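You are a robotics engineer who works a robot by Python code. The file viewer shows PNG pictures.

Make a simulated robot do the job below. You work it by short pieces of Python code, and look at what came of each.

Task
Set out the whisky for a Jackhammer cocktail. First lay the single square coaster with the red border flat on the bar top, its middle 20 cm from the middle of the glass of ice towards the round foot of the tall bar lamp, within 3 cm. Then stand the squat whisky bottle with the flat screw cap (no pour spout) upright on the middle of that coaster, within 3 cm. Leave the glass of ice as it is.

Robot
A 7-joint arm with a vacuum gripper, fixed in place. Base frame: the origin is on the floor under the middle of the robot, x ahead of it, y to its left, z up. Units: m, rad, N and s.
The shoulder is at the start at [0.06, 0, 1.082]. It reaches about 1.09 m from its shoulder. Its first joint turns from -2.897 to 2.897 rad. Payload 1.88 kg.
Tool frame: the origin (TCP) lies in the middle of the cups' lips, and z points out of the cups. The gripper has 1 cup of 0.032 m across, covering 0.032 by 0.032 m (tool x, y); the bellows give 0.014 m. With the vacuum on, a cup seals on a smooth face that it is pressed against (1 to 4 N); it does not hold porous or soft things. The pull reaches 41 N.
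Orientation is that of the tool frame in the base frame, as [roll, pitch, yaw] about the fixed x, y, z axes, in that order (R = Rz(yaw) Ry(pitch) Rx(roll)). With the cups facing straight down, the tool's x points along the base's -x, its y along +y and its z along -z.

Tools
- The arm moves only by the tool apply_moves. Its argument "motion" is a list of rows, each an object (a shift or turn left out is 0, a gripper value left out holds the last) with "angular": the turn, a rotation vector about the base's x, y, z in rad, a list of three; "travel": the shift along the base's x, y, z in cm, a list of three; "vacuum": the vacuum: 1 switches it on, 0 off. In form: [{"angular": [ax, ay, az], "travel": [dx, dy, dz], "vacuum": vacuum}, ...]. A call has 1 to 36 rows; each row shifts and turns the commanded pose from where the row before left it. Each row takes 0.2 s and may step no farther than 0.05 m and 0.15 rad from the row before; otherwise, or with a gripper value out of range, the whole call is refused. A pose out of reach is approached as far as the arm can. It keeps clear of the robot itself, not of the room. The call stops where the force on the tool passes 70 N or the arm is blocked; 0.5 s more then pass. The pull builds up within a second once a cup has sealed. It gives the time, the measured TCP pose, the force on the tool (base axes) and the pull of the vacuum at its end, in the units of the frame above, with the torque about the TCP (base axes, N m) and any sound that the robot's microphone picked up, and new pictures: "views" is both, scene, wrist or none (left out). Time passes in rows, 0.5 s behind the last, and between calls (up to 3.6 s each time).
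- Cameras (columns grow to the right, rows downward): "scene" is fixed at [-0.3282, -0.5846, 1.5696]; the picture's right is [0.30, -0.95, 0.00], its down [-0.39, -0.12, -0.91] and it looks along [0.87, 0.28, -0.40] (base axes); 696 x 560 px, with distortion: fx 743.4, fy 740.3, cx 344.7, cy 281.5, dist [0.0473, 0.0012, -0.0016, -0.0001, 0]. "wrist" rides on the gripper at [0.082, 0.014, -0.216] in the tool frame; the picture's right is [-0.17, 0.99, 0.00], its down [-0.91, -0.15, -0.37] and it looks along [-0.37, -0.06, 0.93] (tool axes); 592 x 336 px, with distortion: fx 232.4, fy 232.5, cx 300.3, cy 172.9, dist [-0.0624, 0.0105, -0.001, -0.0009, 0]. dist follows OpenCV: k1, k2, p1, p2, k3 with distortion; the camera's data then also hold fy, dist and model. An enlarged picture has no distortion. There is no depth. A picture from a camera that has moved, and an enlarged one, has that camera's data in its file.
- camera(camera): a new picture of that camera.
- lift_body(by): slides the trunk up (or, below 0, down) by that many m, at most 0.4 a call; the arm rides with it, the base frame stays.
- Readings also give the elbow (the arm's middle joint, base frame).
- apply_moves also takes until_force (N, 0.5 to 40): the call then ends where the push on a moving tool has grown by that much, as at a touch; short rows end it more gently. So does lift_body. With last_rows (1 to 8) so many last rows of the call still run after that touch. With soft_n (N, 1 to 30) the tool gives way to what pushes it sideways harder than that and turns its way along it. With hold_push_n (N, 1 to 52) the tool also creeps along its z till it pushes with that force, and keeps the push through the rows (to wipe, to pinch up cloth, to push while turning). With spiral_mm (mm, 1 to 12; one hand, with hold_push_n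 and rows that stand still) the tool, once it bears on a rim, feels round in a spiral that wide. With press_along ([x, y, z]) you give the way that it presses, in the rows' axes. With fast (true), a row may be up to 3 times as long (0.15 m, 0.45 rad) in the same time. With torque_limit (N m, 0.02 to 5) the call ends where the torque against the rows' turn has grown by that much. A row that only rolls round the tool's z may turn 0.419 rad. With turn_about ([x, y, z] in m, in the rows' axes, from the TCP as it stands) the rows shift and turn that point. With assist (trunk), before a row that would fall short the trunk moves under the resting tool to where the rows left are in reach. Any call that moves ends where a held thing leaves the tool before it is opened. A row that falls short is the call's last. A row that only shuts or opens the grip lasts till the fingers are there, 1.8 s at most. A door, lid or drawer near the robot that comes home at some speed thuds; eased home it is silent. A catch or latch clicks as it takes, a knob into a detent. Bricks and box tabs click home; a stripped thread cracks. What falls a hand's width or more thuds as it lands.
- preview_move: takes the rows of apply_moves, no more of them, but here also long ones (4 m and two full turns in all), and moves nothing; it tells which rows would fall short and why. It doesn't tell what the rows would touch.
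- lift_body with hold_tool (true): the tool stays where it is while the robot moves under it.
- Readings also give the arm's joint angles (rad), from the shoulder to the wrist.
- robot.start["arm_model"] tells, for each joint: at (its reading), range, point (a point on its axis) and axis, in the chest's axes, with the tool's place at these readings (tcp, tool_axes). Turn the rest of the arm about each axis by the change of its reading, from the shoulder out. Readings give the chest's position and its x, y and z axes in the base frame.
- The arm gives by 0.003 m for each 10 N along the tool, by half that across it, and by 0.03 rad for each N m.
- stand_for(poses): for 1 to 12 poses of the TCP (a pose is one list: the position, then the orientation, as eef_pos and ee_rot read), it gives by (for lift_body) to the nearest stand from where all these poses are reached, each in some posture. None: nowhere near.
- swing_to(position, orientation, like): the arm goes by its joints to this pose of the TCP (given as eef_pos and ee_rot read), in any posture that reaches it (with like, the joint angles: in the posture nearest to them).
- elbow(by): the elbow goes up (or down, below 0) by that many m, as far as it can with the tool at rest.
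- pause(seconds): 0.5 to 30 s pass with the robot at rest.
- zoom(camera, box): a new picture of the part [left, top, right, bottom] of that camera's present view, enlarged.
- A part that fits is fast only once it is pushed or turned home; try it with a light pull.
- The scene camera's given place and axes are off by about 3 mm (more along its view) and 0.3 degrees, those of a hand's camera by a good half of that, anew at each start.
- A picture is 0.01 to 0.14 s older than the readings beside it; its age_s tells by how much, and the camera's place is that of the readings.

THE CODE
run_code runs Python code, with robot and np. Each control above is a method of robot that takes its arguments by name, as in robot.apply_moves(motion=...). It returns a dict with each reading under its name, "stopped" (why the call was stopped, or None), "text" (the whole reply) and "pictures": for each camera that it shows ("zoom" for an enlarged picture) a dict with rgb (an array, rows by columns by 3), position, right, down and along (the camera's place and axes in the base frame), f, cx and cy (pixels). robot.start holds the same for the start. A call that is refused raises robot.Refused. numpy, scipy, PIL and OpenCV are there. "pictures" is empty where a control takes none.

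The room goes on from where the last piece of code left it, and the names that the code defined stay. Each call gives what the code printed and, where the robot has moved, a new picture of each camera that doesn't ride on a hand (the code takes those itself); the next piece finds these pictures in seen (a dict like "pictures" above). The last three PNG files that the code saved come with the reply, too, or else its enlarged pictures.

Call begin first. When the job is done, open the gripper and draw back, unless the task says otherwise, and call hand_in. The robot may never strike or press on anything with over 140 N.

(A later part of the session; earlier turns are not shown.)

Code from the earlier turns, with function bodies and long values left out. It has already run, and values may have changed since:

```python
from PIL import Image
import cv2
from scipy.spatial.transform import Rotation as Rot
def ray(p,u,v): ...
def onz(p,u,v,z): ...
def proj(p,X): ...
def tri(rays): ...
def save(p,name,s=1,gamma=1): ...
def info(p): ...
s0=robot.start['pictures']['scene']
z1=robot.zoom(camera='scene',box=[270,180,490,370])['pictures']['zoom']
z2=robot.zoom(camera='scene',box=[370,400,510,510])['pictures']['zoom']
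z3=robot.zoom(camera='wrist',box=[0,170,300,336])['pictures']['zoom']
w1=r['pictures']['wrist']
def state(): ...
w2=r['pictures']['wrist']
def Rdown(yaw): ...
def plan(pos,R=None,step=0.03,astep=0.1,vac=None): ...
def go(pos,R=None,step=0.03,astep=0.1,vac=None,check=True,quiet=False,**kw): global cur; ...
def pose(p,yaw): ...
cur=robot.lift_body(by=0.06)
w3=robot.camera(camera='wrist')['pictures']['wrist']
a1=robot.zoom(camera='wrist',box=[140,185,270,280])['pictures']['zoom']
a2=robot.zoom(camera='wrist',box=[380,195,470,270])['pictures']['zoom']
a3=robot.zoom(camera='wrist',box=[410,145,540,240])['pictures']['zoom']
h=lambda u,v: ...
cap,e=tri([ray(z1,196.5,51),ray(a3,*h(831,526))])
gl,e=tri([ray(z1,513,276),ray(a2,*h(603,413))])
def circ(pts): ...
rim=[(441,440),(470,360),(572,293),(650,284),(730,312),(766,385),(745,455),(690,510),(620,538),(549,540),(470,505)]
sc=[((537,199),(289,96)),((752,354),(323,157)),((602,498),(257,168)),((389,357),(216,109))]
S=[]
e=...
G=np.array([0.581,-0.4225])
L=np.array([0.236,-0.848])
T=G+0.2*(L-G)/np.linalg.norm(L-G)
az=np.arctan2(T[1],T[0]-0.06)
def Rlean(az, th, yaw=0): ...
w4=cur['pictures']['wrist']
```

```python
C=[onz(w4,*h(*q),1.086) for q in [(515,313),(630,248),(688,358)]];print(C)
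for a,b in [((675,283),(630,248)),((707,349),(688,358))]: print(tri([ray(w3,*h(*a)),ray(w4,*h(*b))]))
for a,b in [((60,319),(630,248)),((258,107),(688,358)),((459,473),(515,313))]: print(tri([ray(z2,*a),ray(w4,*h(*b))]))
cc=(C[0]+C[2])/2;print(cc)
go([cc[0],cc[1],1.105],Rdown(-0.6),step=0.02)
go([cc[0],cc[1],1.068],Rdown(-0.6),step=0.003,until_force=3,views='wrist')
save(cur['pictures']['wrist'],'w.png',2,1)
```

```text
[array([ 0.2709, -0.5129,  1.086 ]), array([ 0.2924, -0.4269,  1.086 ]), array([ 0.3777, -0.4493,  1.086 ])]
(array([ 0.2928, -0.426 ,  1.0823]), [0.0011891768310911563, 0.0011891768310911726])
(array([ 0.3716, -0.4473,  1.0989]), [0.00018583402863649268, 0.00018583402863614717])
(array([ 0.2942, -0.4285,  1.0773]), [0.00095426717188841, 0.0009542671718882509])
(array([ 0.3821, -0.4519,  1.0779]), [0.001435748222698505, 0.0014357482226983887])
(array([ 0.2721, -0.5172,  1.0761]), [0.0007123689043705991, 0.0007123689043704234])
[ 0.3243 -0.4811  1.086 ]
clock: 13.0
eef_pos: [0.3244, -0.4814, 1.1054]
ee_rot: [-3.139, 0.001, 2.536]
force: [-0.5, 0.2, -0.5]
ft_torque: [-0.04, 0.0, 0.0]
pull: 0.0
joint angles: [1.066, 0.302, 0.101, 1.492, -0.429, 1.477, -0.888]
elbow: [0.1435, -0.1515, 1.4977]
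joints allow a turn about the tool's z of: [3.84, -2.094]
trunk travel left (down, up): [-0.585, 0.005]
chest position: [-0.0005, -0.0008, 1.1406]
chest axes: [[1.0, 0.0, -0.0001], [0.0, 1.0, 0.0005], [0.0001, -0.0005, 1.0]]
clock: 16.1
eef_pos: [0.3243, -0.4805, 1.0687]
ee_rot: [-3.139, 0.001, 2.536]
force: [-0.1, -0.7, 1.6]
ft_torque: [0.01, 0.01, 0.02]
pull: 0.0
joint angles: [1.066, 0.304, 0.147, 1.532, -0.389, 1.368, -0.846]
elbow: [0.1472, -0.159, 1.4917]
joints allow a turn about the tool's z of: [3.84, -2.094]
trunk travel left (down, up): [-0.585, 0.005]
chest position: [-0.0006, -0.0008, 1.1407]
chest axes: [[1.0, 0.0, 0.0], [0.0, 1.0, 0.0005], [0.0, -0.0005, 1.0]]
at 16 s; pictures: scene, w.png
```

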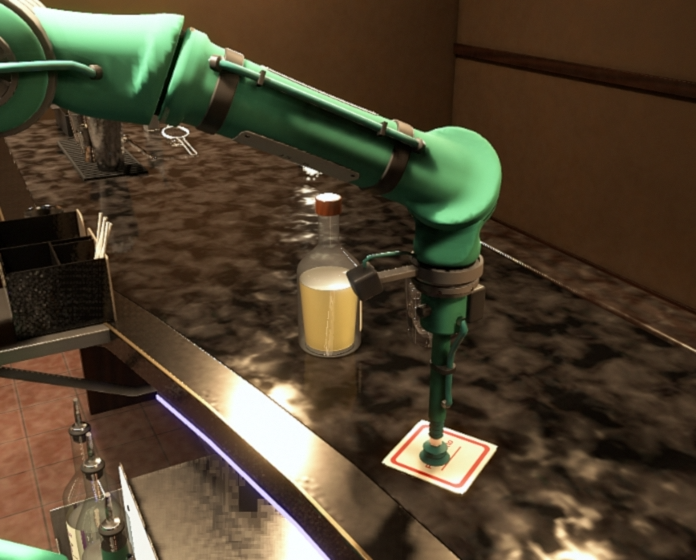

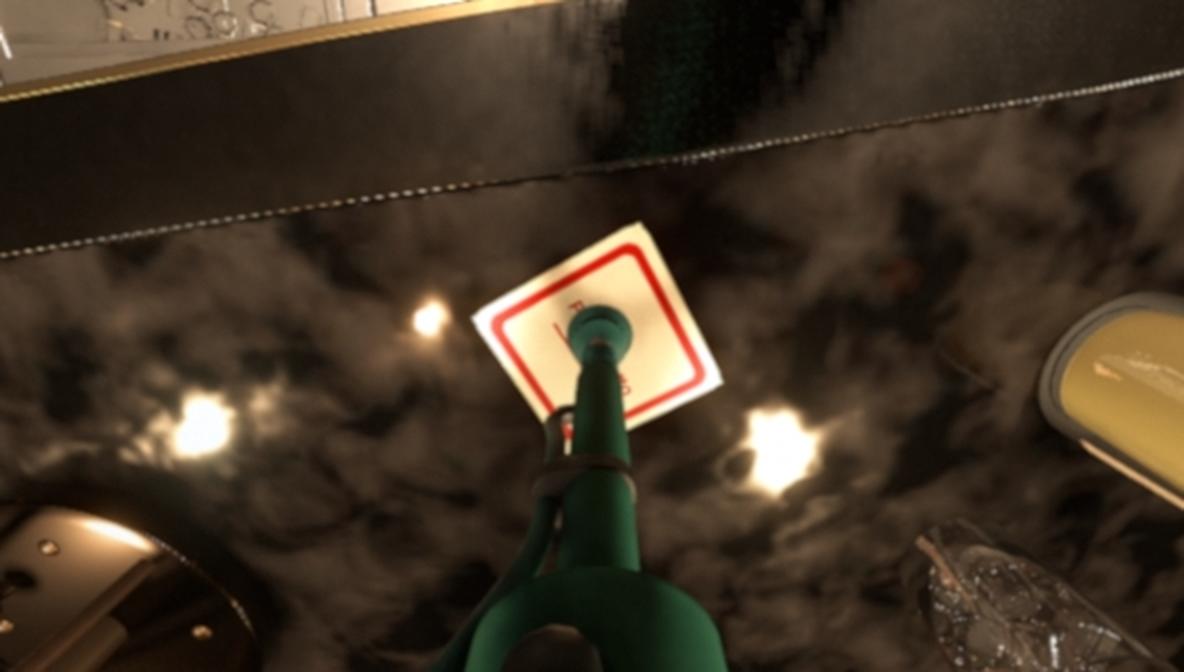

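```python
print(robot.pause(seconds=1)['force'])
cur=robot.apply_moves(motion=[{"travel":[0,0,-0.1],"vacuum":1}]+[{"travel":[0,0,0]}]*5)
print(cur['text'])
w5=robot.camera(camera='wrist')['pictures']['wrist']
for a,b in [((515,313),(471,318)),((630,248),(639,222)),((688,358),(723,382))]: print(tri([ray(w4,*h(*a)),ray(w5,*h(*b))]))
zz=robot.zoom(camera='scene',box=[370,400,510,510])['pictures']['zoom']; save(zz,'z2.png')
```

```text
[0.7, -0.7, 1.5]
clock: 18.9
eef_pos: [0.3243, -0.4807, 1.0684]
ee_rot: [-3.139, 0.001, 2.536]
force: [0.0, -0.1, 2.1]
mean force: [-0.1, 0.44, 1.91]
ft_torque: [0.02, -0.03, -0.01]
pull: 0.1
joint angles: [1.066, 0.305, 0.147, 1.531, -0.389, 1.368, -0.848]
elbow: [0.1473, -0.1594, 1.4932]
joints allow a turn about the tool's z of: [3.84, -2.094]
trunk travel left (down, up): [-0.585, 0.005]
chest position: [-0.0006, -0.0007, 1.1406]
chest axes: [[1.0, 0.0, 0.0], [0.0, 1.0, 0.0004], [0.0, -0.0004, 1.0]]
(array([ 0.271 , -0.5144,  1.0812]), [0.0004145206553904632, 0.0004145206553904049])
(array([ 0.2977, -0.4299,  1.0522]), [0.0005685247531057817, 0.0005685247531056592])
(array([ 0.39  , -0.4539,  1.0591]), [0.00041572995819703446, 0.0004157299581969144])
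at 19 s; pictures: scene, z2.png
```

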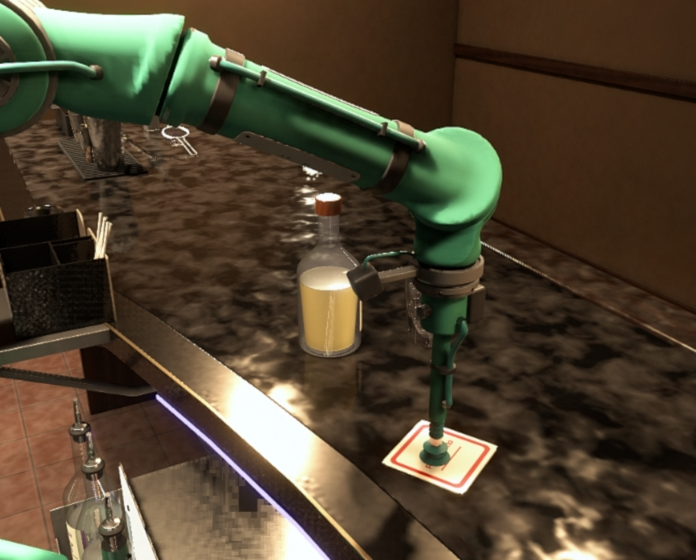

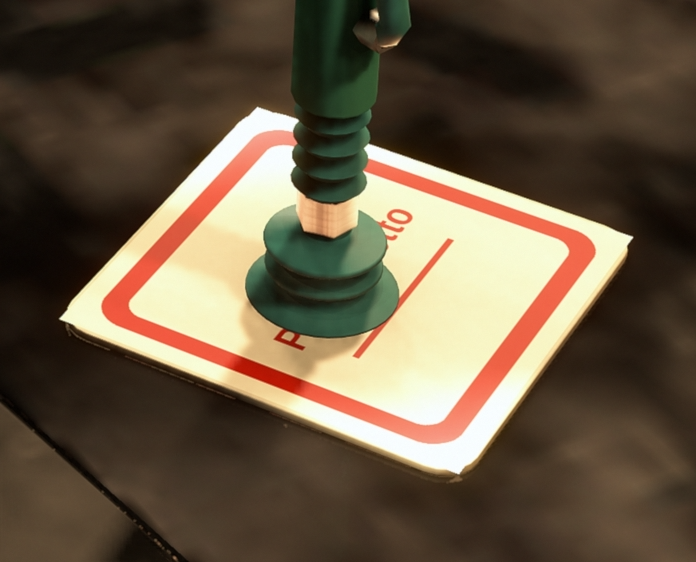

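```python
for i in range(4):
    cur=robot.apply_moves(motion=[{"travel":[0,0,-0.15],"vacuum":1}]+[{"travel":[0,0,0]}]*4)
    print(cur['eef_pos'],cur['mean force'],cur['pull'],cur['stopped'])
    if cur['pull']>5 or cur['mean force'][2]>4.5: break
zz=robot.zoom(camera='scene',box=[370,400,510,510])['pictures']['zoom']; save(zz,'z2.png')
```

```text
[0.323, -0.4812, 1.066] [0.34, -0.41, 2.42] 0.1 None
[0.3236, -0.4813, 1.0646] [0.33, 0.68, 2.95] 0.1 None
[0.3246, -0.4814, 1.0636] [0.14, 1.32, 3.74] 0.1 None
[0.3236, -0.4808, 1.062] [0.39, -0.3, 4.33] 0.0 None
at 23 s; pictures: scene, z2.png
```

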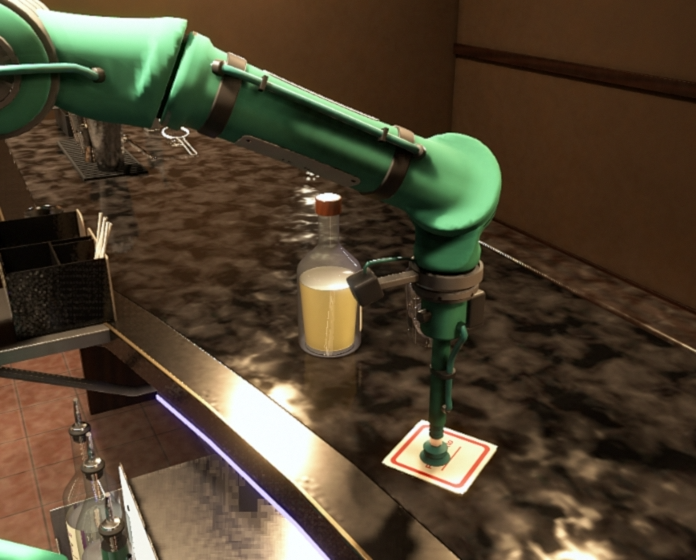

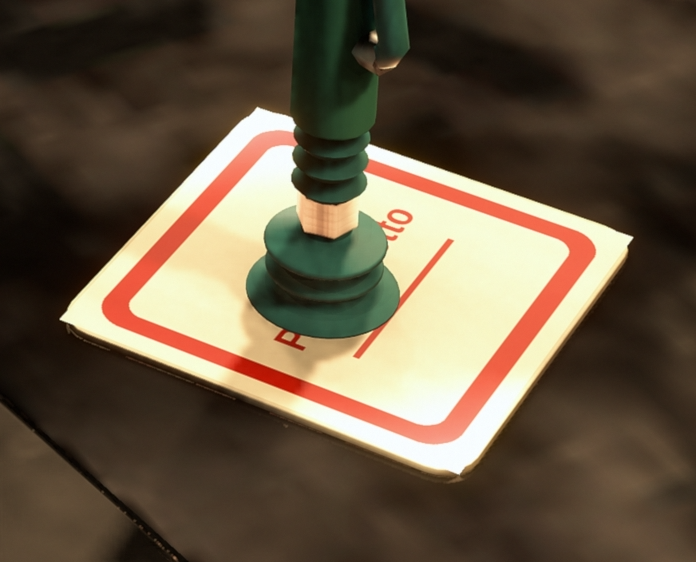

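```python
cur=robot.apply_moves(motion=[{"travel":[0,0,-0.15],"vacuum":1}]+[{"travel":[0,0,0]}]*10)
print(cur['text'])
go([0.3236,-0.4808,1.095],Rdown(-0.6),step=0.004,vac=1)
zz=robot.zoom(camera='scene',box=[370,400,510,510])['pictures']['zoom']; save(zz,'z2.png')
```

```text
clock: 25.6
eef_pos: [0.3237, -0.4807, 1.0619]
ee_rot: [-3.137, 0.001, 2.536]
force: [0.8, -0.9, 4.6]
mean force: [0.59, -0.16, 4.36]
ft_torque: [0.0, -0.01, -0.02]
pull: 0.0
joint angles: [1.068, 0.307, 0.154, 1.538, -0.384, 1.349, -0.841]
elbow: [0.1477, -0.1628, 1.4893]
joints allow a turn about the tool's z of: [3.84, -2.094]
trunk travel left (down, up): [-0.585, 0.005]
chest position: [-0.0006, -0.0007, 1.1407]
chest axes: [[1.0, 0.0, 0.0], [0.0, 1.0, 0.0003], [0.0, -0.0003, 1.0]]
clock: 27.7
eef_pos: [0.3243, -0.4817, 1.093]
ee_rot: [3.138, 0.003, 2.543]
force: [0.2, -0.3, 0.4]
ft_torque: [-0.01, -0.02, 0.01]
pull: 0.0
joint angles: [1.072, 0.3, 0.12, 1.504, -0.41, 1.442, -0.888]
elbow: [0.1442, -0.1551, 1.4917]
joints allow a turn about the tool's z of: [3.84, -2.094]
trunk travel left (down, up): [-0.585, 0.005]
chest position: [-0.0005, -0.0009, 1.1406]
chest axes: [[1.0, 0.0, -0.0001], [0.0, 1.0, 0.0005], [0.0001, -0.0005, 1.0]]
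at 28 s; pictures: scene, z2.png
```

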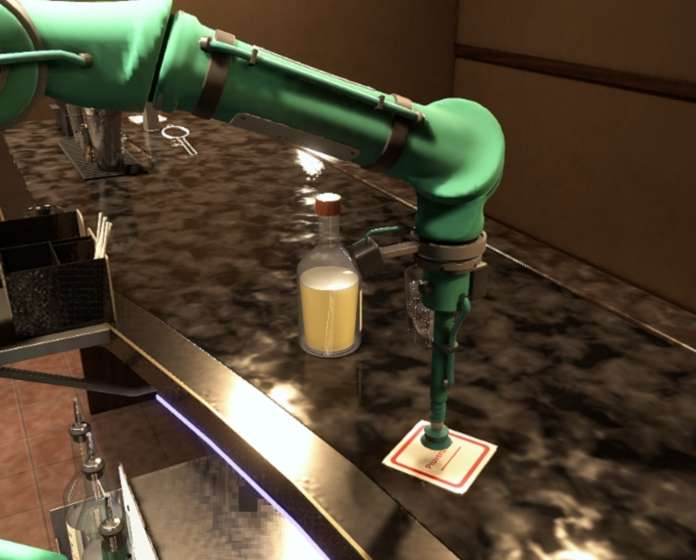

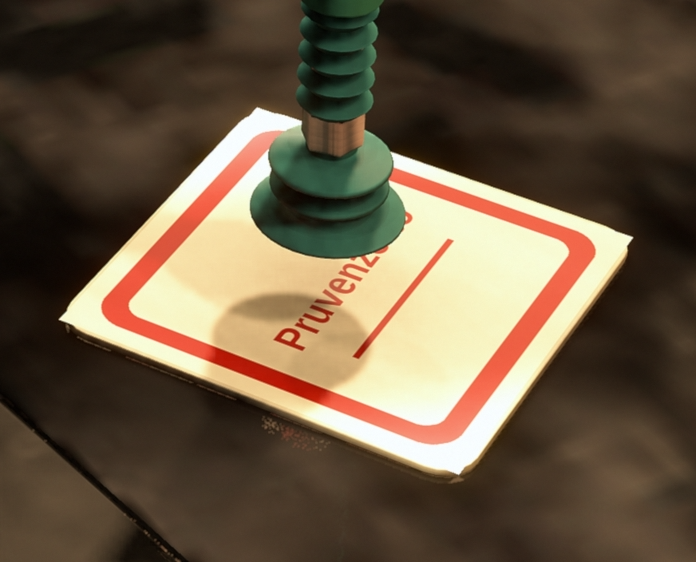

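```python
cur=robot.apply_moves(motion=[{"travel":[0,0,0],"vacuum":0}])
from scipy.optimize import least_squares
Rtc=np.array([[-0.17,0.99,0],[-0.91,-0.15,-0.37],[-0.37,-0.06,0.93]])
def corr(p,x,kind):
    q=dict(p);A=np.array([p['right'],p['down'],p['along']]).T
    t,rv=(x[0:3],x[3:6]) if kind=='s' else (x[6:9],x[9:12])
    B=A@Rot.from_rotvec(rv).as_matrix()
    q['position']=np.array(p['position'])+A@t;q['right'],q['down'],q['along']=B.T
    return q
obs=[] # (pic,kind,name,uv,sigma_px)
def add(p,k,n,uv,s): obs.append((p,k,n,np.array(uv,float),s))
for n,uv in zip(['cA','cB','cC','cD'],[(258,107),(632,237),(459,473),(60,319)]): add(z2,'s',n,uv,3)
for n,uv in zip(['cA','cB','cC','cD'],[(892,529),(809,485),(833,429),(924,467)]): add(w1,'w',n,h(*uv),1)
for n,uv in zip(['cA','cC','cD'],[(696,372),(713,277),(753,346)]): add(w2,'w',n,h(*uv),1)
for n,uv in zip(['cD','cA','cB'],[(675,283),(707,349),(638,383)]): add(w3,'w',n,h(*uv),1)
for n,uv in zip(['cC','cD','cA'],[(515,313),(630,248),(688,358)]): add(w4,'w',n,h(*uv),1)
for n,uv in zip(['cC','cD','cA'],[(471,318),(639,222),(723,382)]): add(w5,'w',n,h(*uv),1)
for i,(a,b) in enumerate(sc): add(a1,'w','L%d'%i,h(*a),2); add(z3,'w','L%d'%i,b,1.3)
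for i,uv in enumerate([(198,477),(304,545),(252,600),(153,541)]): add(w4,'w','L%d'%i,h(*uv),1)
for i,uv in enumerate([(50,547),(202,632)]): add(w5,'w','L%d'%i,h(*uv),1)
add(z1,'s','cap',(196.5,51),1.5);add(a3,'w','cap',h(831,526),2)
add(z1,'s','gl',(513,276),3);add(a2,'w','gl',h(603,413),3)
known={'t1':np.array([0.3243,-0.4817,1.093]),'t2':np.array([0.0345,-0.3895,1.3234]),'t3':np.array([0.2024,-0.4526,1.3691]),'t4':np.array([0.2999,-0.4601,1.1708])}
add(z2,'s','t1',(328,213),4);add(s0,'s','t2',(219,377),2);add(s0,'s','t3',(387,229),2);add(s0,'s','t4',(414.5,387),1.5)
init={'cA':[.38,-.45,1.073],'cB':[.355,-.54,1.073],'cC':[.27,-.515,1.073],'cD':[.295,-.43,1.073],'cap':cap,'gl':gl}
for i in range(4): init['L%d'%i]=S[i]
def BA():
    names=list(init)
    def res(x):
        Pn={n:x[12+3*i:15+3*i] for i,n in enumerate(names)};Pn.update(known)
        r=[x[0:3]/np.array([.003,.003,.005]),x[3:6]/.005,x[6:9]/.002,x[9:12]/.003]
        for p,k,n,uv,s in obs: r.append((proj(corr(p,x,k),Pn[n])[0]-uv)/s)
        r.append(np.array([(Pn[n][2]-1.073)/.001 for n in ['cA','cB','cC','cD']]))
        return np.concatenate(r)
    x0=np.r_[np.zeros(12),np.concatenate([np.array(init[n],float) for n in names])]
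    s=least_squares(res,x0,loss='soft_l1',x_scale=0.003)
    return s,{n:s.x[12+3*i:15+3*i] for i,n in enumerate(names)}
s,Pn=BA();X=s.x[:12];print(X,s.cost)
for n in Pn: print(n,Pn[n])
for (p,k,n,uv,sg),rr in zip(obs,s.fun[12:-4].reshape(-1,2)): print(k,n,rr.round(1),end='; ')
```

```text
[ 0.0011  0.0009  0.0021 -0.0023  0.0009 -0.0004  0.0009  0.0031 -0.0012
 -0.0016 -0.0015  0.0007] 9.759188116817617
cA [ 0.3868 -0.4539  1.0729]
cB [ 0.3625 -0.5431  1.0731]
cC [ 0.2735 -0.5198  1.0732]
cD [ 0.2971 -0.4306  1.0729]
cap [ 0.5334 -0.2934  1.2822]
gl [ 0.5935 -0.4249  1.1686]
L0 [ 0.1866 -0.7995  1.0991]
L1 [ 0.2849 -0.7968  1.0991]
L2 [ 0.2878 -0.8927  1.1007]
L3 [ 0.19   -0.8993  1.099 ]
s cA [-0.4 -0.1]; s cB [0.2 0.1]; s cC [0.6 0.1]; s cD [0.  0.2]; w cA [-0.4 -1.2]; w cB [1.3 0.7]; w cC [0.6 0.4]; w cD [-0.   0.8]; w cA [-0.4 -0.3]; w cC [0.  0.9]; w cD [0.1 0.9]; w cD [-1.4  0.4]; w cA [-0.6  0.2]; w cB [-0.3 -0.2]; w cC [-0.4 -0.7]; w cD [-0.7  0.2]; w cA [-0.4  0. ]; w cC [ 0.4 -0.2]; w cD [ 0.4 -0.3]; w cA [0.7 0.2]; w L0 [-0.1 -0.4]; w L0 [ 0.1 -0.5]; w L1 [-0.1 -0.3]; w L1 [ 0.2 -0.4]; w L2 [ 0.2 -0.4]; w L2 [-0.4  0.3]; w L3 [-0.4  0.2]; w L3 [ 0.5 -0.2]; w L0 [0.2 0.2]; w L1 [-0.4  0.2]; w L2 [ 0.1 -0.1]; w L3 [0.  0.2]; w L0 [-0.   0.5]; w L1 [0.4 0.5]; s cap [ 0.3 -0. ]; w cap [ 0.2 -0.4]; s gl [-0.4  0.2]; w gl [-0.2  0.5]; s t1 [-0.2 -0.4]; s t2 [ 0.3 -0.3]; s t3 [-0.5  1.1]; s t4 [-0.7 -0.3];
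at 29 s; pictures: scene
```

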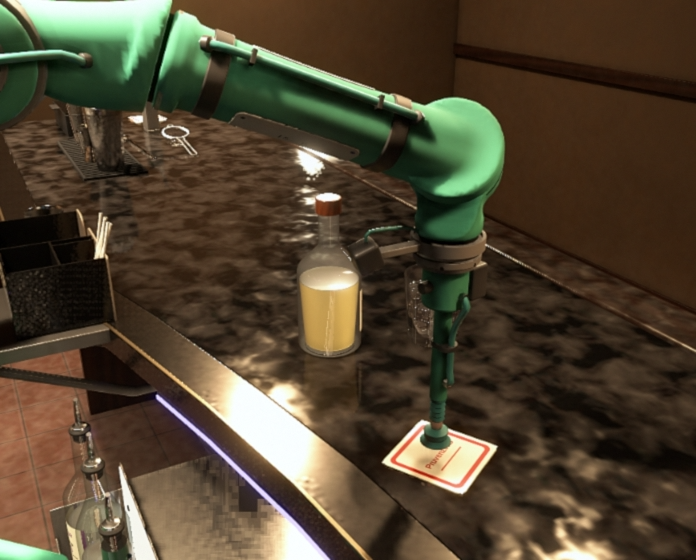

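```python
G=Pn['gl'][:2];L=np.mean([Pn['L%d'%i][:2] for i in range(4)],0)
T=G+0.2*(L-G)/np.linalg.norm(L-G);cc=np.mean([Pn[n][:2] for n in ['cA','cB','cC','cD']],0);print(G,L,T,cc)
u=(T-cc)/np.linalg.norm(T-cc)
go([*cc,1.085],Rdown(-0.6),step=0.005,quiet=True,vac=0)
go([*cc,1.063],Rdown(-0.6),step=0.003,until_force=7)
go([*(cc+0.04*u),1.063],Rdown(-0.6),step=0.004,views='wrist')
save(cur['pictures']['wrist'],'w.png',2,1)
```

```text
[ 0.5935 -0.4249] [ 0.2373 -0.8471] [ 0.4646 -0.5778] [ 0.33   -0.4869]
clock: 31.3
eef_pos: [0.3294, -0.4863, 1.0653]
ee_rot: [-3.137, -0.004, 2.544]
force: [0.6, -0.3, 4.1]
ft_torque: [0.01, 0.03, 0.0]
pull: 0.1
joint angles: [1.063, 0.328, 0.147, 1.503, -0.394, 1.375, -0.852]
elbow: [0.153, -0.1641, 1.4873]
joints allow a turn about the tool's z of: [3.84, -2.094]
trunk travel left (down, up): [-0.585, 0.005]
chest position: [-0.0006, -0.0008, 1.1407]
chest axes: [[1.0, 0.0, 0.0], [0.0, 1.0, 0.0004], [0.0, -0.0004, 1.0]]
clock: 34.0
eef_pos: [0.3626, -0.5101, 1.0633]
ee_rot: [3.138, 0.001, 2.542]
force: [-1.5, 1.1, 3.8]
ft_torque: [-0.03, -0.05, -0.02]
pull: 0.0
joint angles: [1.037, 0.435, 0.12, 1.381, -0.405, 1.428, -0.846]
elbow: [0.1737, -0.1903, 1.4725]
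joints allow a turn about the tool's z of: [3.84, -2.094]
trunk travel left (down, up): [-0.585, 0.005]
chest position: [-0.0007, -0.0007, 1.1407]
chest axes: [[1.0, 0.0, 0.0001], [0.0, 1.0, 0.0004], [-0.0001, -0.0004, 1.0]]
at 34 s; pictures: scene, w.png
```

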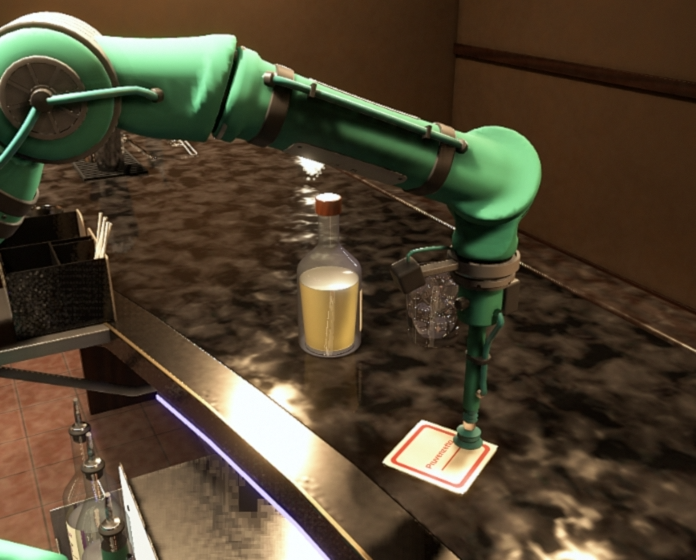

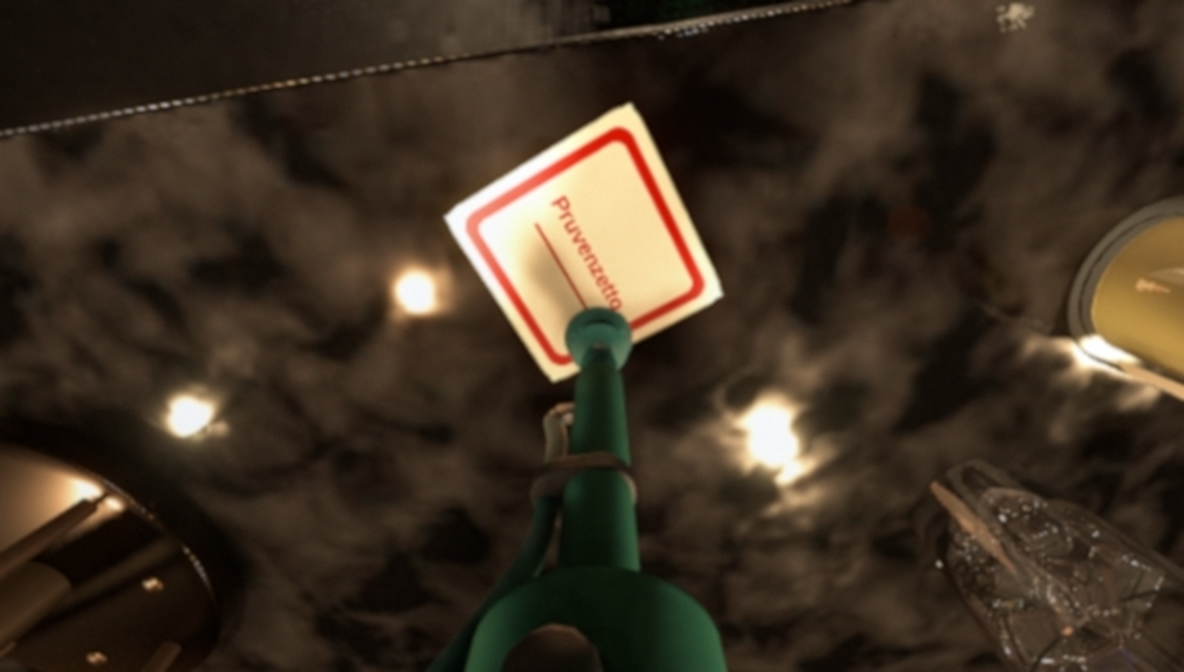

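```python
p=cur['eef_pos']
go([p[0],p[1],1.09],Rdown(-0.6),step=0.006,quiet=True)
go([*cc,1.085],Rdown(-0.6),step=0.01,quiet=True,vac=1)
for z in [1.074,1.071,1.068,1.064,1.060,1.057]:
    rows=plan([*cc,z],Rdown(-0.6),step=0.003,vac=1)+[{"travel":[0,0,0]}]*5
    cur=robot.apply_moves(motion=rows)
    print(cur['eef_pos'],cur['mean force'],cur['pull'],cur['stopped'])
    if cur['pull']>3 or cur['mean force'][2]>8: break
zz=robot.zoom(camera='scene',box=[370,400,510,510])['pictures']['zoom']; save(zz,'z2.png')
```

```text
[0.3293, -0.4857, 1.0744] [0.02, -0.12, 0.13] 0.0 None
[0.3309, -0.4861, 1.0718] [-0.15, 0.3, 0.23] 0.1 None
[0.3298, -0.4876, 1.0681] [0.65, -0.44, 1.76] 0.0 None
[0.3292, -0.4861, 1.0646] [0.08, -0.19, 3.11] 0.0 None
[0.3302, -0.4877, 1.0613] [-1.18, 0.43, 4.53] 0.1 None
[0.33, -0.4863, 1.0583] [-0.56, 0.32, 5.57] 0.1 None
at 46 s; pictures: scene, z2.png
```

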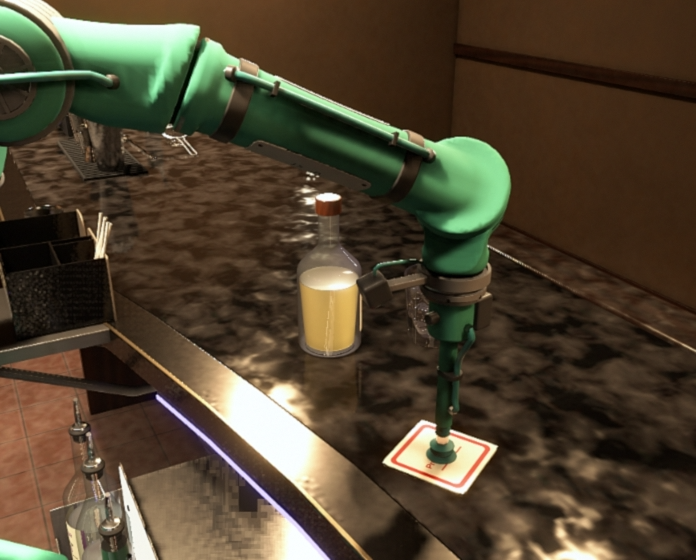

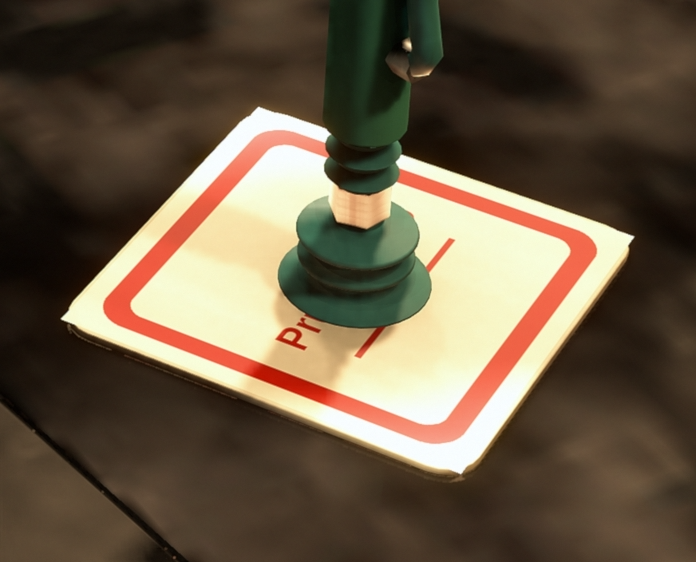

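```python
go([*cc,1.09],Rdown(-0.6),step=0.006,quiet=True,vac=0)
z2c=corr(z2,X,'s')
r1,r2=onz(z2c,0,400,1.069)[:2],onz(z2c,182,562,1.069)[:2];d=(r1-r2)/np.linalg.norm(r1-r2);nrm=np.array([d[1],-d[0]])
e1=(Pn['cA']-Pn['cD']+Pn['cB']-Pn['cC'])[:2];e1/=np.linalg.norm(e1);e2=np.array([e1[1],-e1[0]])
st=cc-e1*(0.046+0.016+0.007)
print(r1,r2,nrm,'start',st,'dist to rail',(st-r1)@nrm,'need',(T-cc)@e1,(T-cc)@e2)
go([*st,1.085],Rdown(-0.6),step=0.01,quiet=True)
for z in [1.072,1.069,1.066,1.064]:
    rows=plan([*st,z],Rdown(-0.6),step=0.003,vac=0)+[{"travel":[0,0,0]}]*6
    cur=robot.apply_moves(motion=rows)
    print(cur['eef_pos'],cur['mean force'],cur['pull'],cur['stopped'])
    if cur['mean force'][2]>1.2: break
zz=robot.zoom(camera='scene',box=[350,400,510,530])['pictures']['zoom']; save(zz,'z2.png')
save(robot.camera(camera='wrist')['pictures']['wrist'],'w.png',2)
```

```text
[ 0.2726 -0.4244] [ 0.2363 -0.4715] [ 0.7924 -0.61  ] start [ 0.2632 -0.4694] dist to rail 0.020050508494698013 need 0.1531871927328672 0.05394094325176248
[0.2637, -0.4705, 1.072] [0.1, -0.18, 0.11] 0.1 None
[0.2617, -0.4691, 1.0693] [0.29, -0.28, 0.93] 0.0 None
[0.2634, -0.4692, 1.0669] [-1.18, -0.28, 1.92] 0.1 None
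at 55 s; pictures: scene, z2.png, w.png
```

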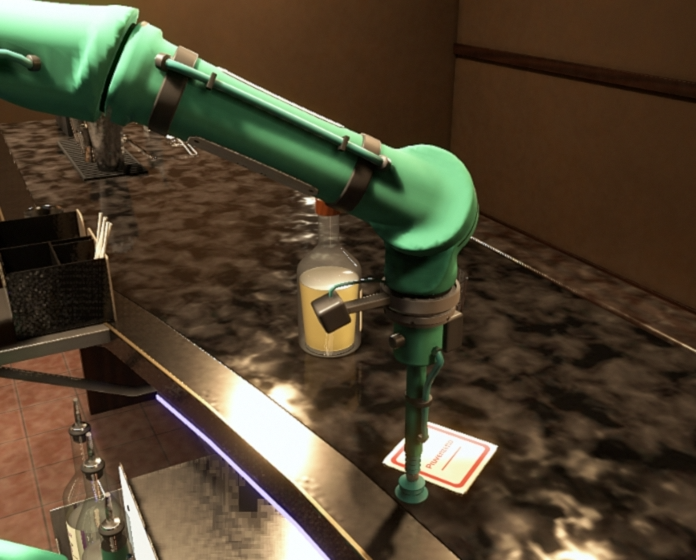

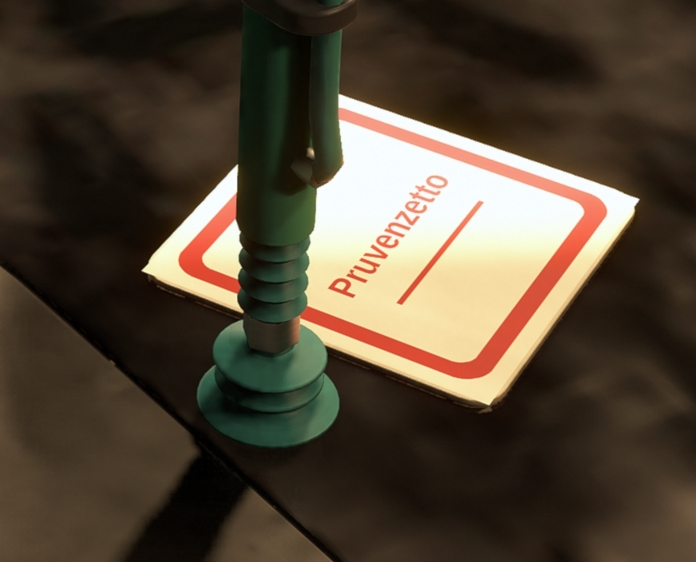

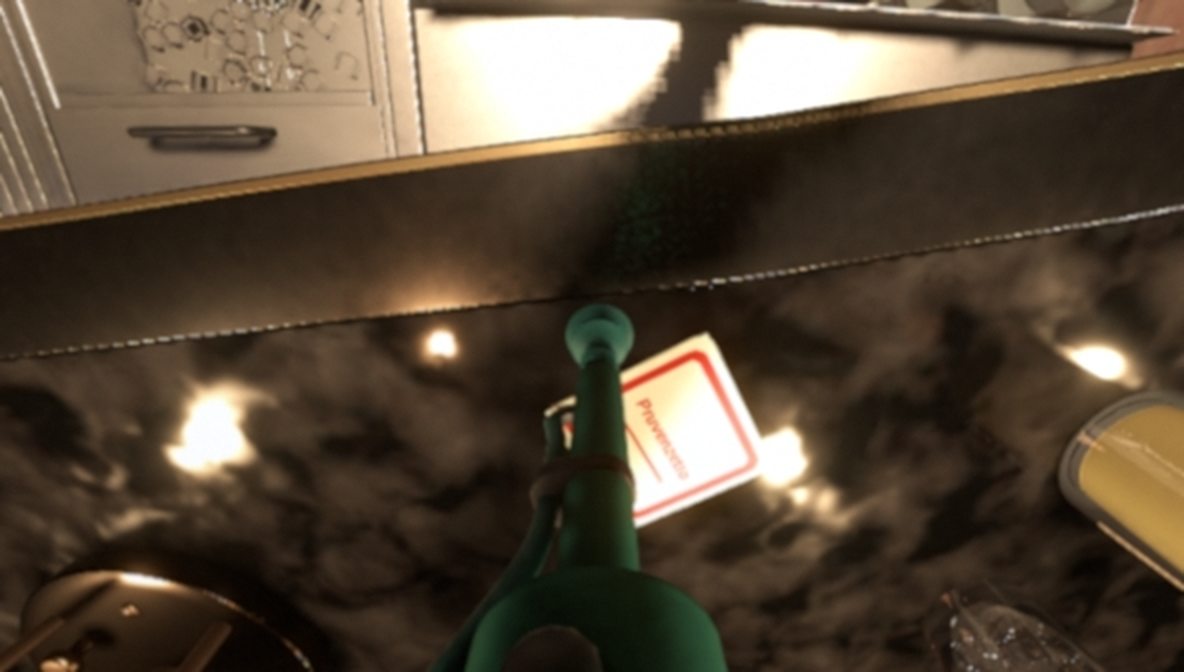

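```python
go([*(st+0.035*e1),1.068],Rdown(-0.6),step=0.003,vac=0,until_force=8,views='wrist')
save(cur['pictures']['wrist'],'w.png',2)
zz=robot.zoom(camera='scene',box=[370,380,530,510])['pictures']['zoom']; save(zz,'z2.png')
```

```text
clock: 58.1
eef_pos: [0.2956, -0.4781, 1.0659]
ee_rot: [-3.141, 0.002, 2.537]
force: [-0.4, 0.8, 1.6]
ft_torque: [-0.01, -0.02, 0.01]
pull: 0.1
joint angles: [1.112, 0.255, 0.178, 1.566, -0.377, 1.346, -0.887]
elbow: [0.1358, -0.153, 1.4969]
joints allow a turn about the tool's z of: [3.84, -2.094]
trunk travel left (down, up): [-0.585, 0.005]
chest position: [-0.0006, -0.0008, 1.1406]
chest axes: [[1.0, 0.0, 0.0], [0.0, 1.0, 0.0004], [0.0, -0.0004, 1.0]]
at 58 s; pictures: scene, w.png, z2.png
```

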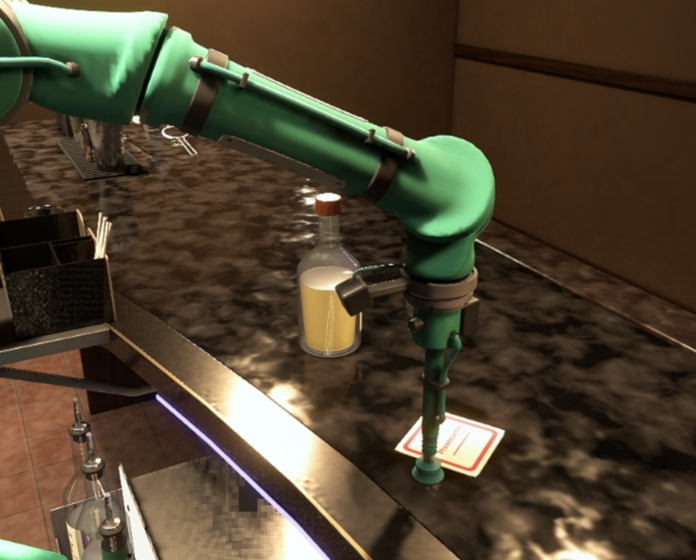

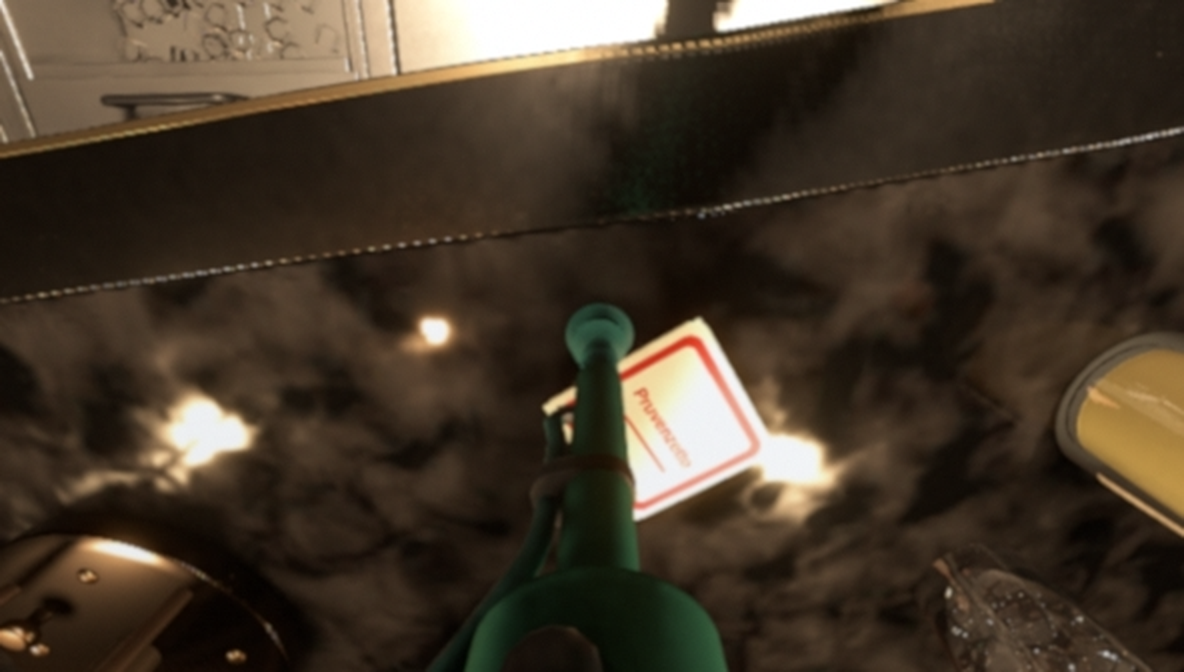

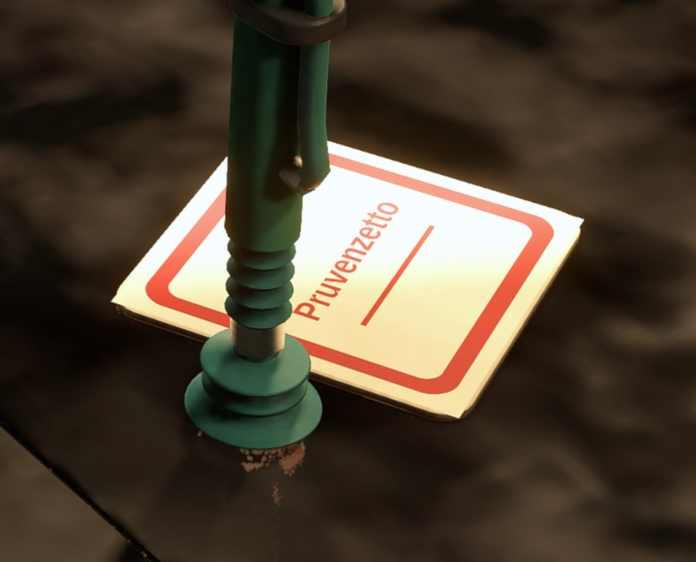

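```python
def coaster(guess,name=None):
    sc_=corr(s0,X,'s');c=proj(sc_,[*guess,1.073])[0]
    box=[int(max(0,c[0]-85)),int(c[1]-65),int(min(696,c[0]+85)),int(min(560,c[1]+65))]
    z=robot.zoom(camera='scene',box=box)['pictures']['zoom'];zc=corr(z,X,'s')
    # rectify
    n=400;g=(np.arange(n)-n/2+.5)*0.0005
    xx,yy=np.meshgrid(guess[0]+g,guess[1]+g)
    uv=proj(zc,np.c_[xx.ravel(),yy.ravel(),np.full(n*n,1.073)]).reshape(n,n,2).astype(np.float32)
    im=cv2.remap(z['rgb'],uv[...,0],uv[...,1],cv2.INTER_LINEAR)
    f=im.astype(float)
    red=((f[...,0]>150)&(f[...,0]>1.25*f[...,1])&(f[...,0]>1.3*f[...,2])&(f[...,1]<1.5*f[...,2]+15))
    m=((f[...,0]>190)|red).astype(np.uint8)
    m=cv2.morphologyEx(m,cv2.MORPH_OPEN,np.ones((5,5)))
    k,lab,stt,_=cv2.connectedComponentsWithStats(m)
    keep=[i for i in range(1,k) if stt[i,4]>1500 and red[lab==i].sum()>100]
    pts=np.argwhere(np.isin(lab,keep))[:,::-1].astype(np.float32)
    rc=cv2.minAreaRect(pts)
    cv2.polylines(im,[cv2.boxPoints(rc).astype(np.int32)],True,(0,255,255),1)
    if name: Image.fromarray(im[::-1]).resize((600,600)).save(name)
    c=np.array(guess)+(np.array(rc[0])-n/2+.5)*0.0005
    ang=(rc[2]+60)%90-60
    return c,np.radians(ang),np.array(rc[1])*0.0005
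c,a,sz=coaster(cc+0.025*e1);print(c,np.degrees(a),sz)
for i in range(2):
    n1=np.array([np.cos(a),np.sin(a)]);n2=np.array([n1[1],-n1[0]])
    p=np.array(cur['eef_pos'][:2]);print('cup rel',(p-c)@n1,(p-c)@n2)
    go([*(c-n1*0.063+n1*0.03),1.068],Rdown(-0.6),step=0.003,vac=0,until_force=8,quiet=True)
    c,a,sz=coaster(c+0.03*n1,'c.png');print(cur['eef_pos'],cur['force'],cur['stopped'],c,np.degrees(a),sz)
```

```text
[ 0.3586 -0.4929] -12.030593872070312 [0.0942 0.0941]
cup rel -0.06465680088681795 -0.0013601144129609805
[0.3278, -0.4852, 1.0686] [-0.5, 0.7, 0.1] None [ 0.3901 -0.4998] -12.162200927734375 [0.0944 0.0941]
cup rel -0.06395771180882825 -0.001190295902613693
[0.3581, -0.4951, 1.0679] [-0.4, 0.7, 1.1] None [ 0.4202 -0.5061] -11.560127258300783 [0.0942 0.0943]
at 63 s; pictures: scene, c.png
```

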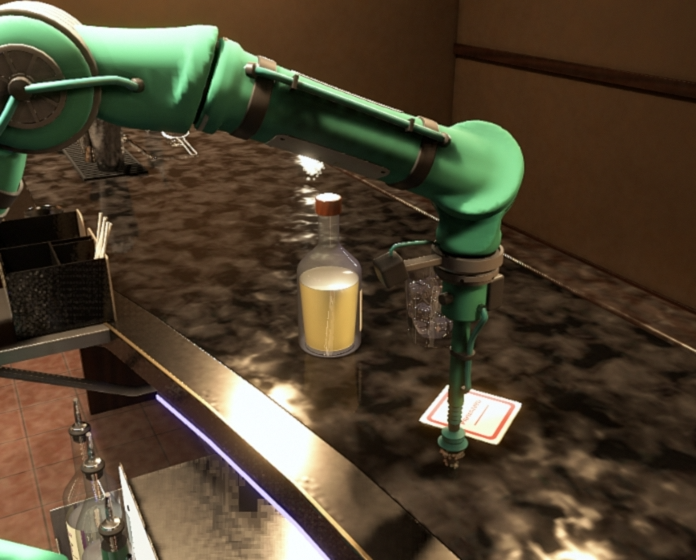

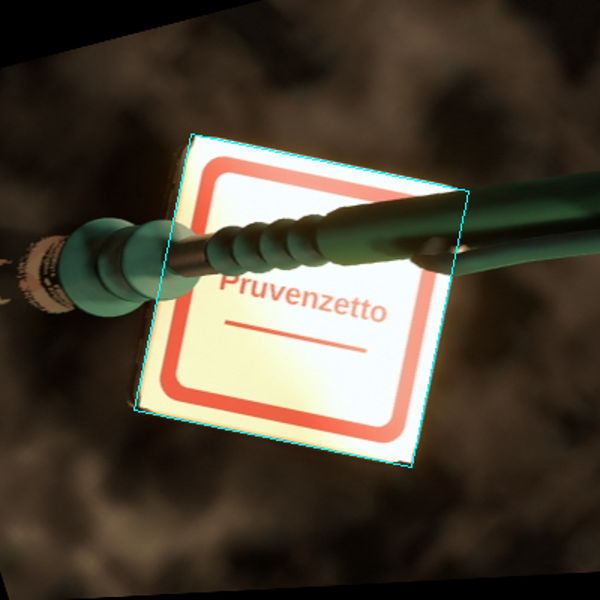

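```python
def axes(a): 
    n1=np.array([np.cos(a),np.sin(a)]);return n1,np.array([n1[1],-n1[0]])
def back_up(n):
    p=np.array(cur['eef_pos'][:2])
    go([*(p-0.006*n),1.069],Rdown(-0.6),step=0.003,vac=0,quiet=True)
    go([*(p-0.006*n),1.09],Rdown(-0.6),step=0.007,vac=0,quiet=True)
def set_down(n):
    st=c-n*0.071
    go([*st,1.09],Rdown(-0.6),step=0.015,vac=0,quiet=True)
    go([*st,1.068],Rdown(-0.6),step=0.004,vac=0,quiet=True,until_force=5)
def push(k,maxstep=0.03):
    global c,a
    n=axes(a)[k];dist=min(maxstep,(T-c)@n)
    go([*(c-n*0.064+n*dist),1.068],Rdown(-0.6),step=0.003,vac=0,until_force=8,quiet=True)
    c,a,sz=coaster(c+dist*n,'c.png');print(cur['eef_pos'],cur['force'],cur['stopped'],c,np.degrees(a).round(1),sz,'left',[(T-c)@m for m in axes(a)])
back_up(axes(a)[0]);set_down(axes(a)[1]);print(cur['eef_pos'],cur['force'])
push(1,0.02);push(1,0.02)
```

```text
[0.4343, -0.4371, 1.0685] [0.6, -0.4, 0.4]
[0.427, -0.4647, 1.0669] [0.3, -0.3, 1.2] None [ 0.4153 -0.5269] -11.6 [0.0941 0.0955] left [np.float64(0.058550859038763295), np.float64(0.039938337458688)]
[0.4242, -0.482, 1.0687] [0.9, 0.6, 0.5] None [ 0.4118 -0.5452] -11.7 [0.0941 0.0953] left [np.float64(0.05832544423756207), np.float64(0.02117264945864413)]
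at 73 s; pictures: scene, c.png
```

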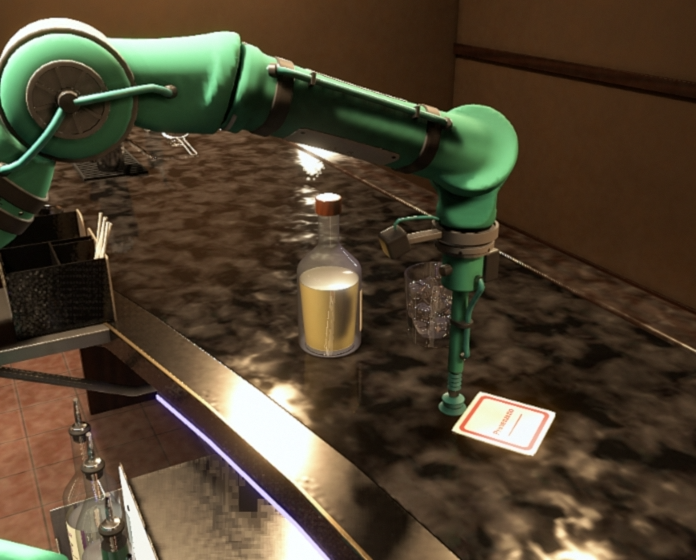

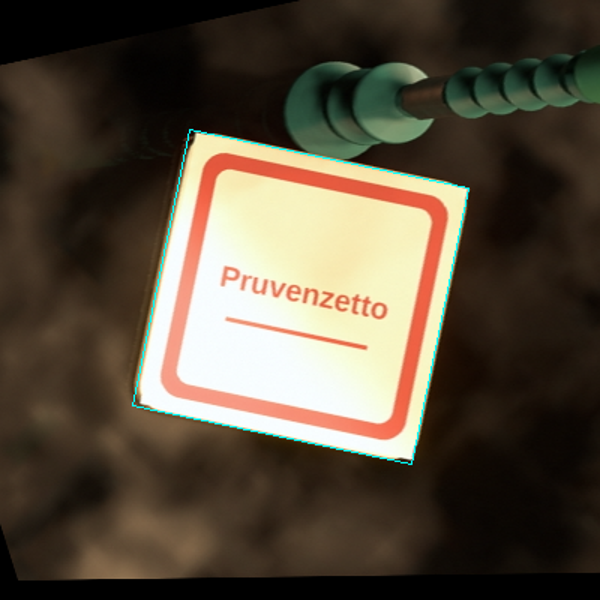

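```python
push(1,0.018)
back_up(axes(a)[1]);set_down(axes(a)[0]);print(cur['eef_pos'],cur['force'])
push(0,0.027);push(0,0.027)
back_up(axes(a)[0])
go([0.40,-0.55,1.20],Rdown(-0.6),step=0.02,views='wrist')
w6=cur['pictures']['wrist'];save(w6,'w.png',2)
c,a,sz=coaster(c,'c.png');print(c,T,np.linalg.norm(c-T))
```

```text
[0.4225, -0.5021, 1.068] [0.1, 0.7, 1.5] None [ 0.4079 -0.5643] -11.8 [0.0941 0.0952] left [np.float64(0.05820021855749899), np.float64(0.0016156109935424878)]
[0.3387, -0.5512, 1.0698] [-0.4, 1.5, 0.6]
[0.3723, -0.5572, 1.0662] [-0.5, 0.9, 0.9] None [ 0.4344 -0.5702] -12.0 [0.0942 0.0942] left [np.float64(0.031035303893038026), np.float64(0.0011098007846915715)]
[0.3982, -0.5632, 1.0692] [0.8, 0.1, 0.4] None [ 0.4608 -0.5757] -12.0 [0.0943 0.0943] left [np.float64(0.004108235120093263), np.float64(0.0012326806785256154)]
clock: 89.4
eef_pos: [0.4003, -0.5507, 1.2012]
ee_rot: [3.139, 0.001, 2.544]
force: [-0.6, -0.7, -0.1]
ft_torque: [0.02, 0.01, 0.01]
pull: 0.0
joint angles: [1.019, 0.675, -0.079, 0.894, -0.675, 2.03, -1.1]
elbow: [0.2006, -0.2284, 1.439]
joints allow a turn about the tool's z of: [4.014, -1.92]
trunk travel left (down, up): [-0.585, 0.005]
chest position: [0.0009, -0.0015, 1.1411]
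chest axes: [[1.0, 0.0, -0.0003], [0.0, 1.0, 0.0007], [0.0003, -0.0007, 1.0]]
[ 0.4611 -0.5758] [ 0.4646 -0.5778] 0.003979240414368861
at 89 s; pictures: scene, w.png, c.png
```

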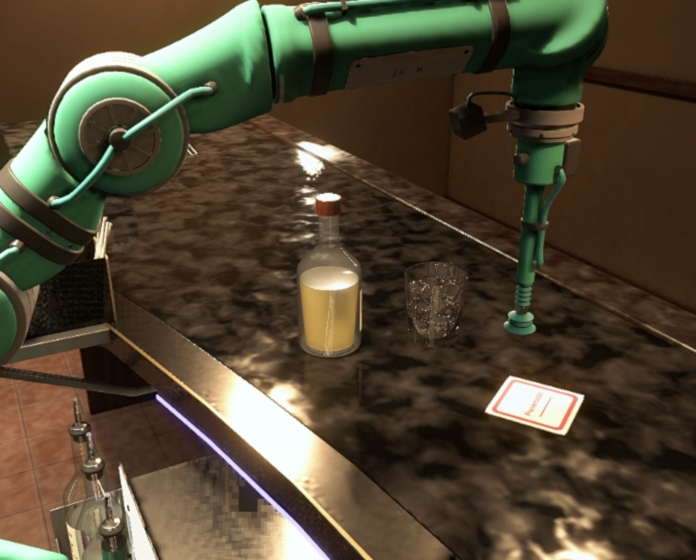

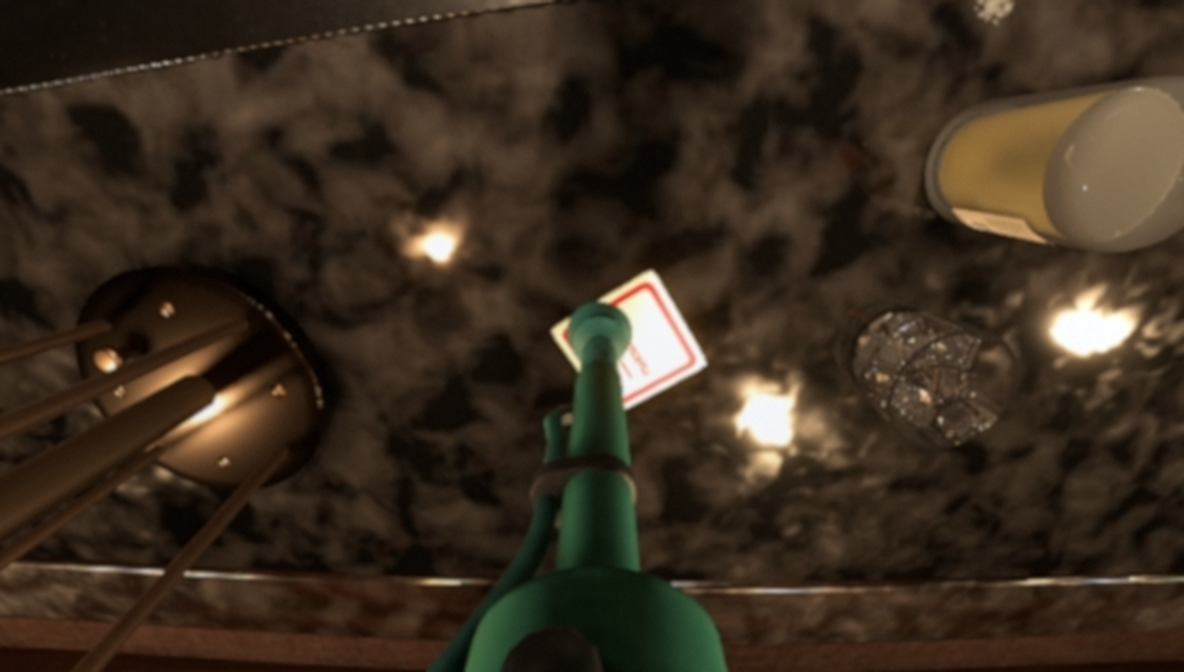

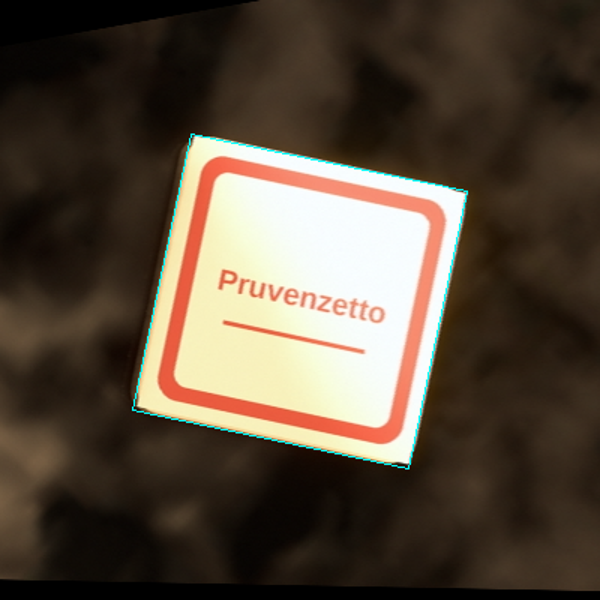

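```python
b1=robot.zoom(camera='wrist',box=[405,140,525,235])['pictures']['zoom']; save(b1,'z1.png',2,0.55)
b2=robot.zoom(camera='wrist',box=[455,70,560,135])['pictures']['zoom']; save(b2,'z2.png',2,1)
w6c=corr(w6,X,'w')
print('coaster',(onz(w6c,*h(549,330),1.073)+onz(w6c,*h(708,364),1.073))/2)
print('lamp',np.mean([onz(w6c,*h(*q),1.099) for q in [(167,311),(279,391),(224,462),(120,391)]],0))
im=np.array(Image.open('z1.png'));th=np.linspace(0,2*np.pi,36)
for q in proj(corr(b1,X,'w'),Pn['gl']+0.042*np.c_[np.cos(th),np.sin(th),0*th]): cv2.circle(im,(int(q[0]*2+.5),int(q[1]*2+.5)),2,(0,255,0),-1)
Image.fromarray(im).save('z1.png')
```

```text
coaster [ 0.4593 -0.5747  1.073 ]
lamp [ 0.2369 -0.8471  1.099 ]
at 89 s; pictures: z2.png, z1.png
```

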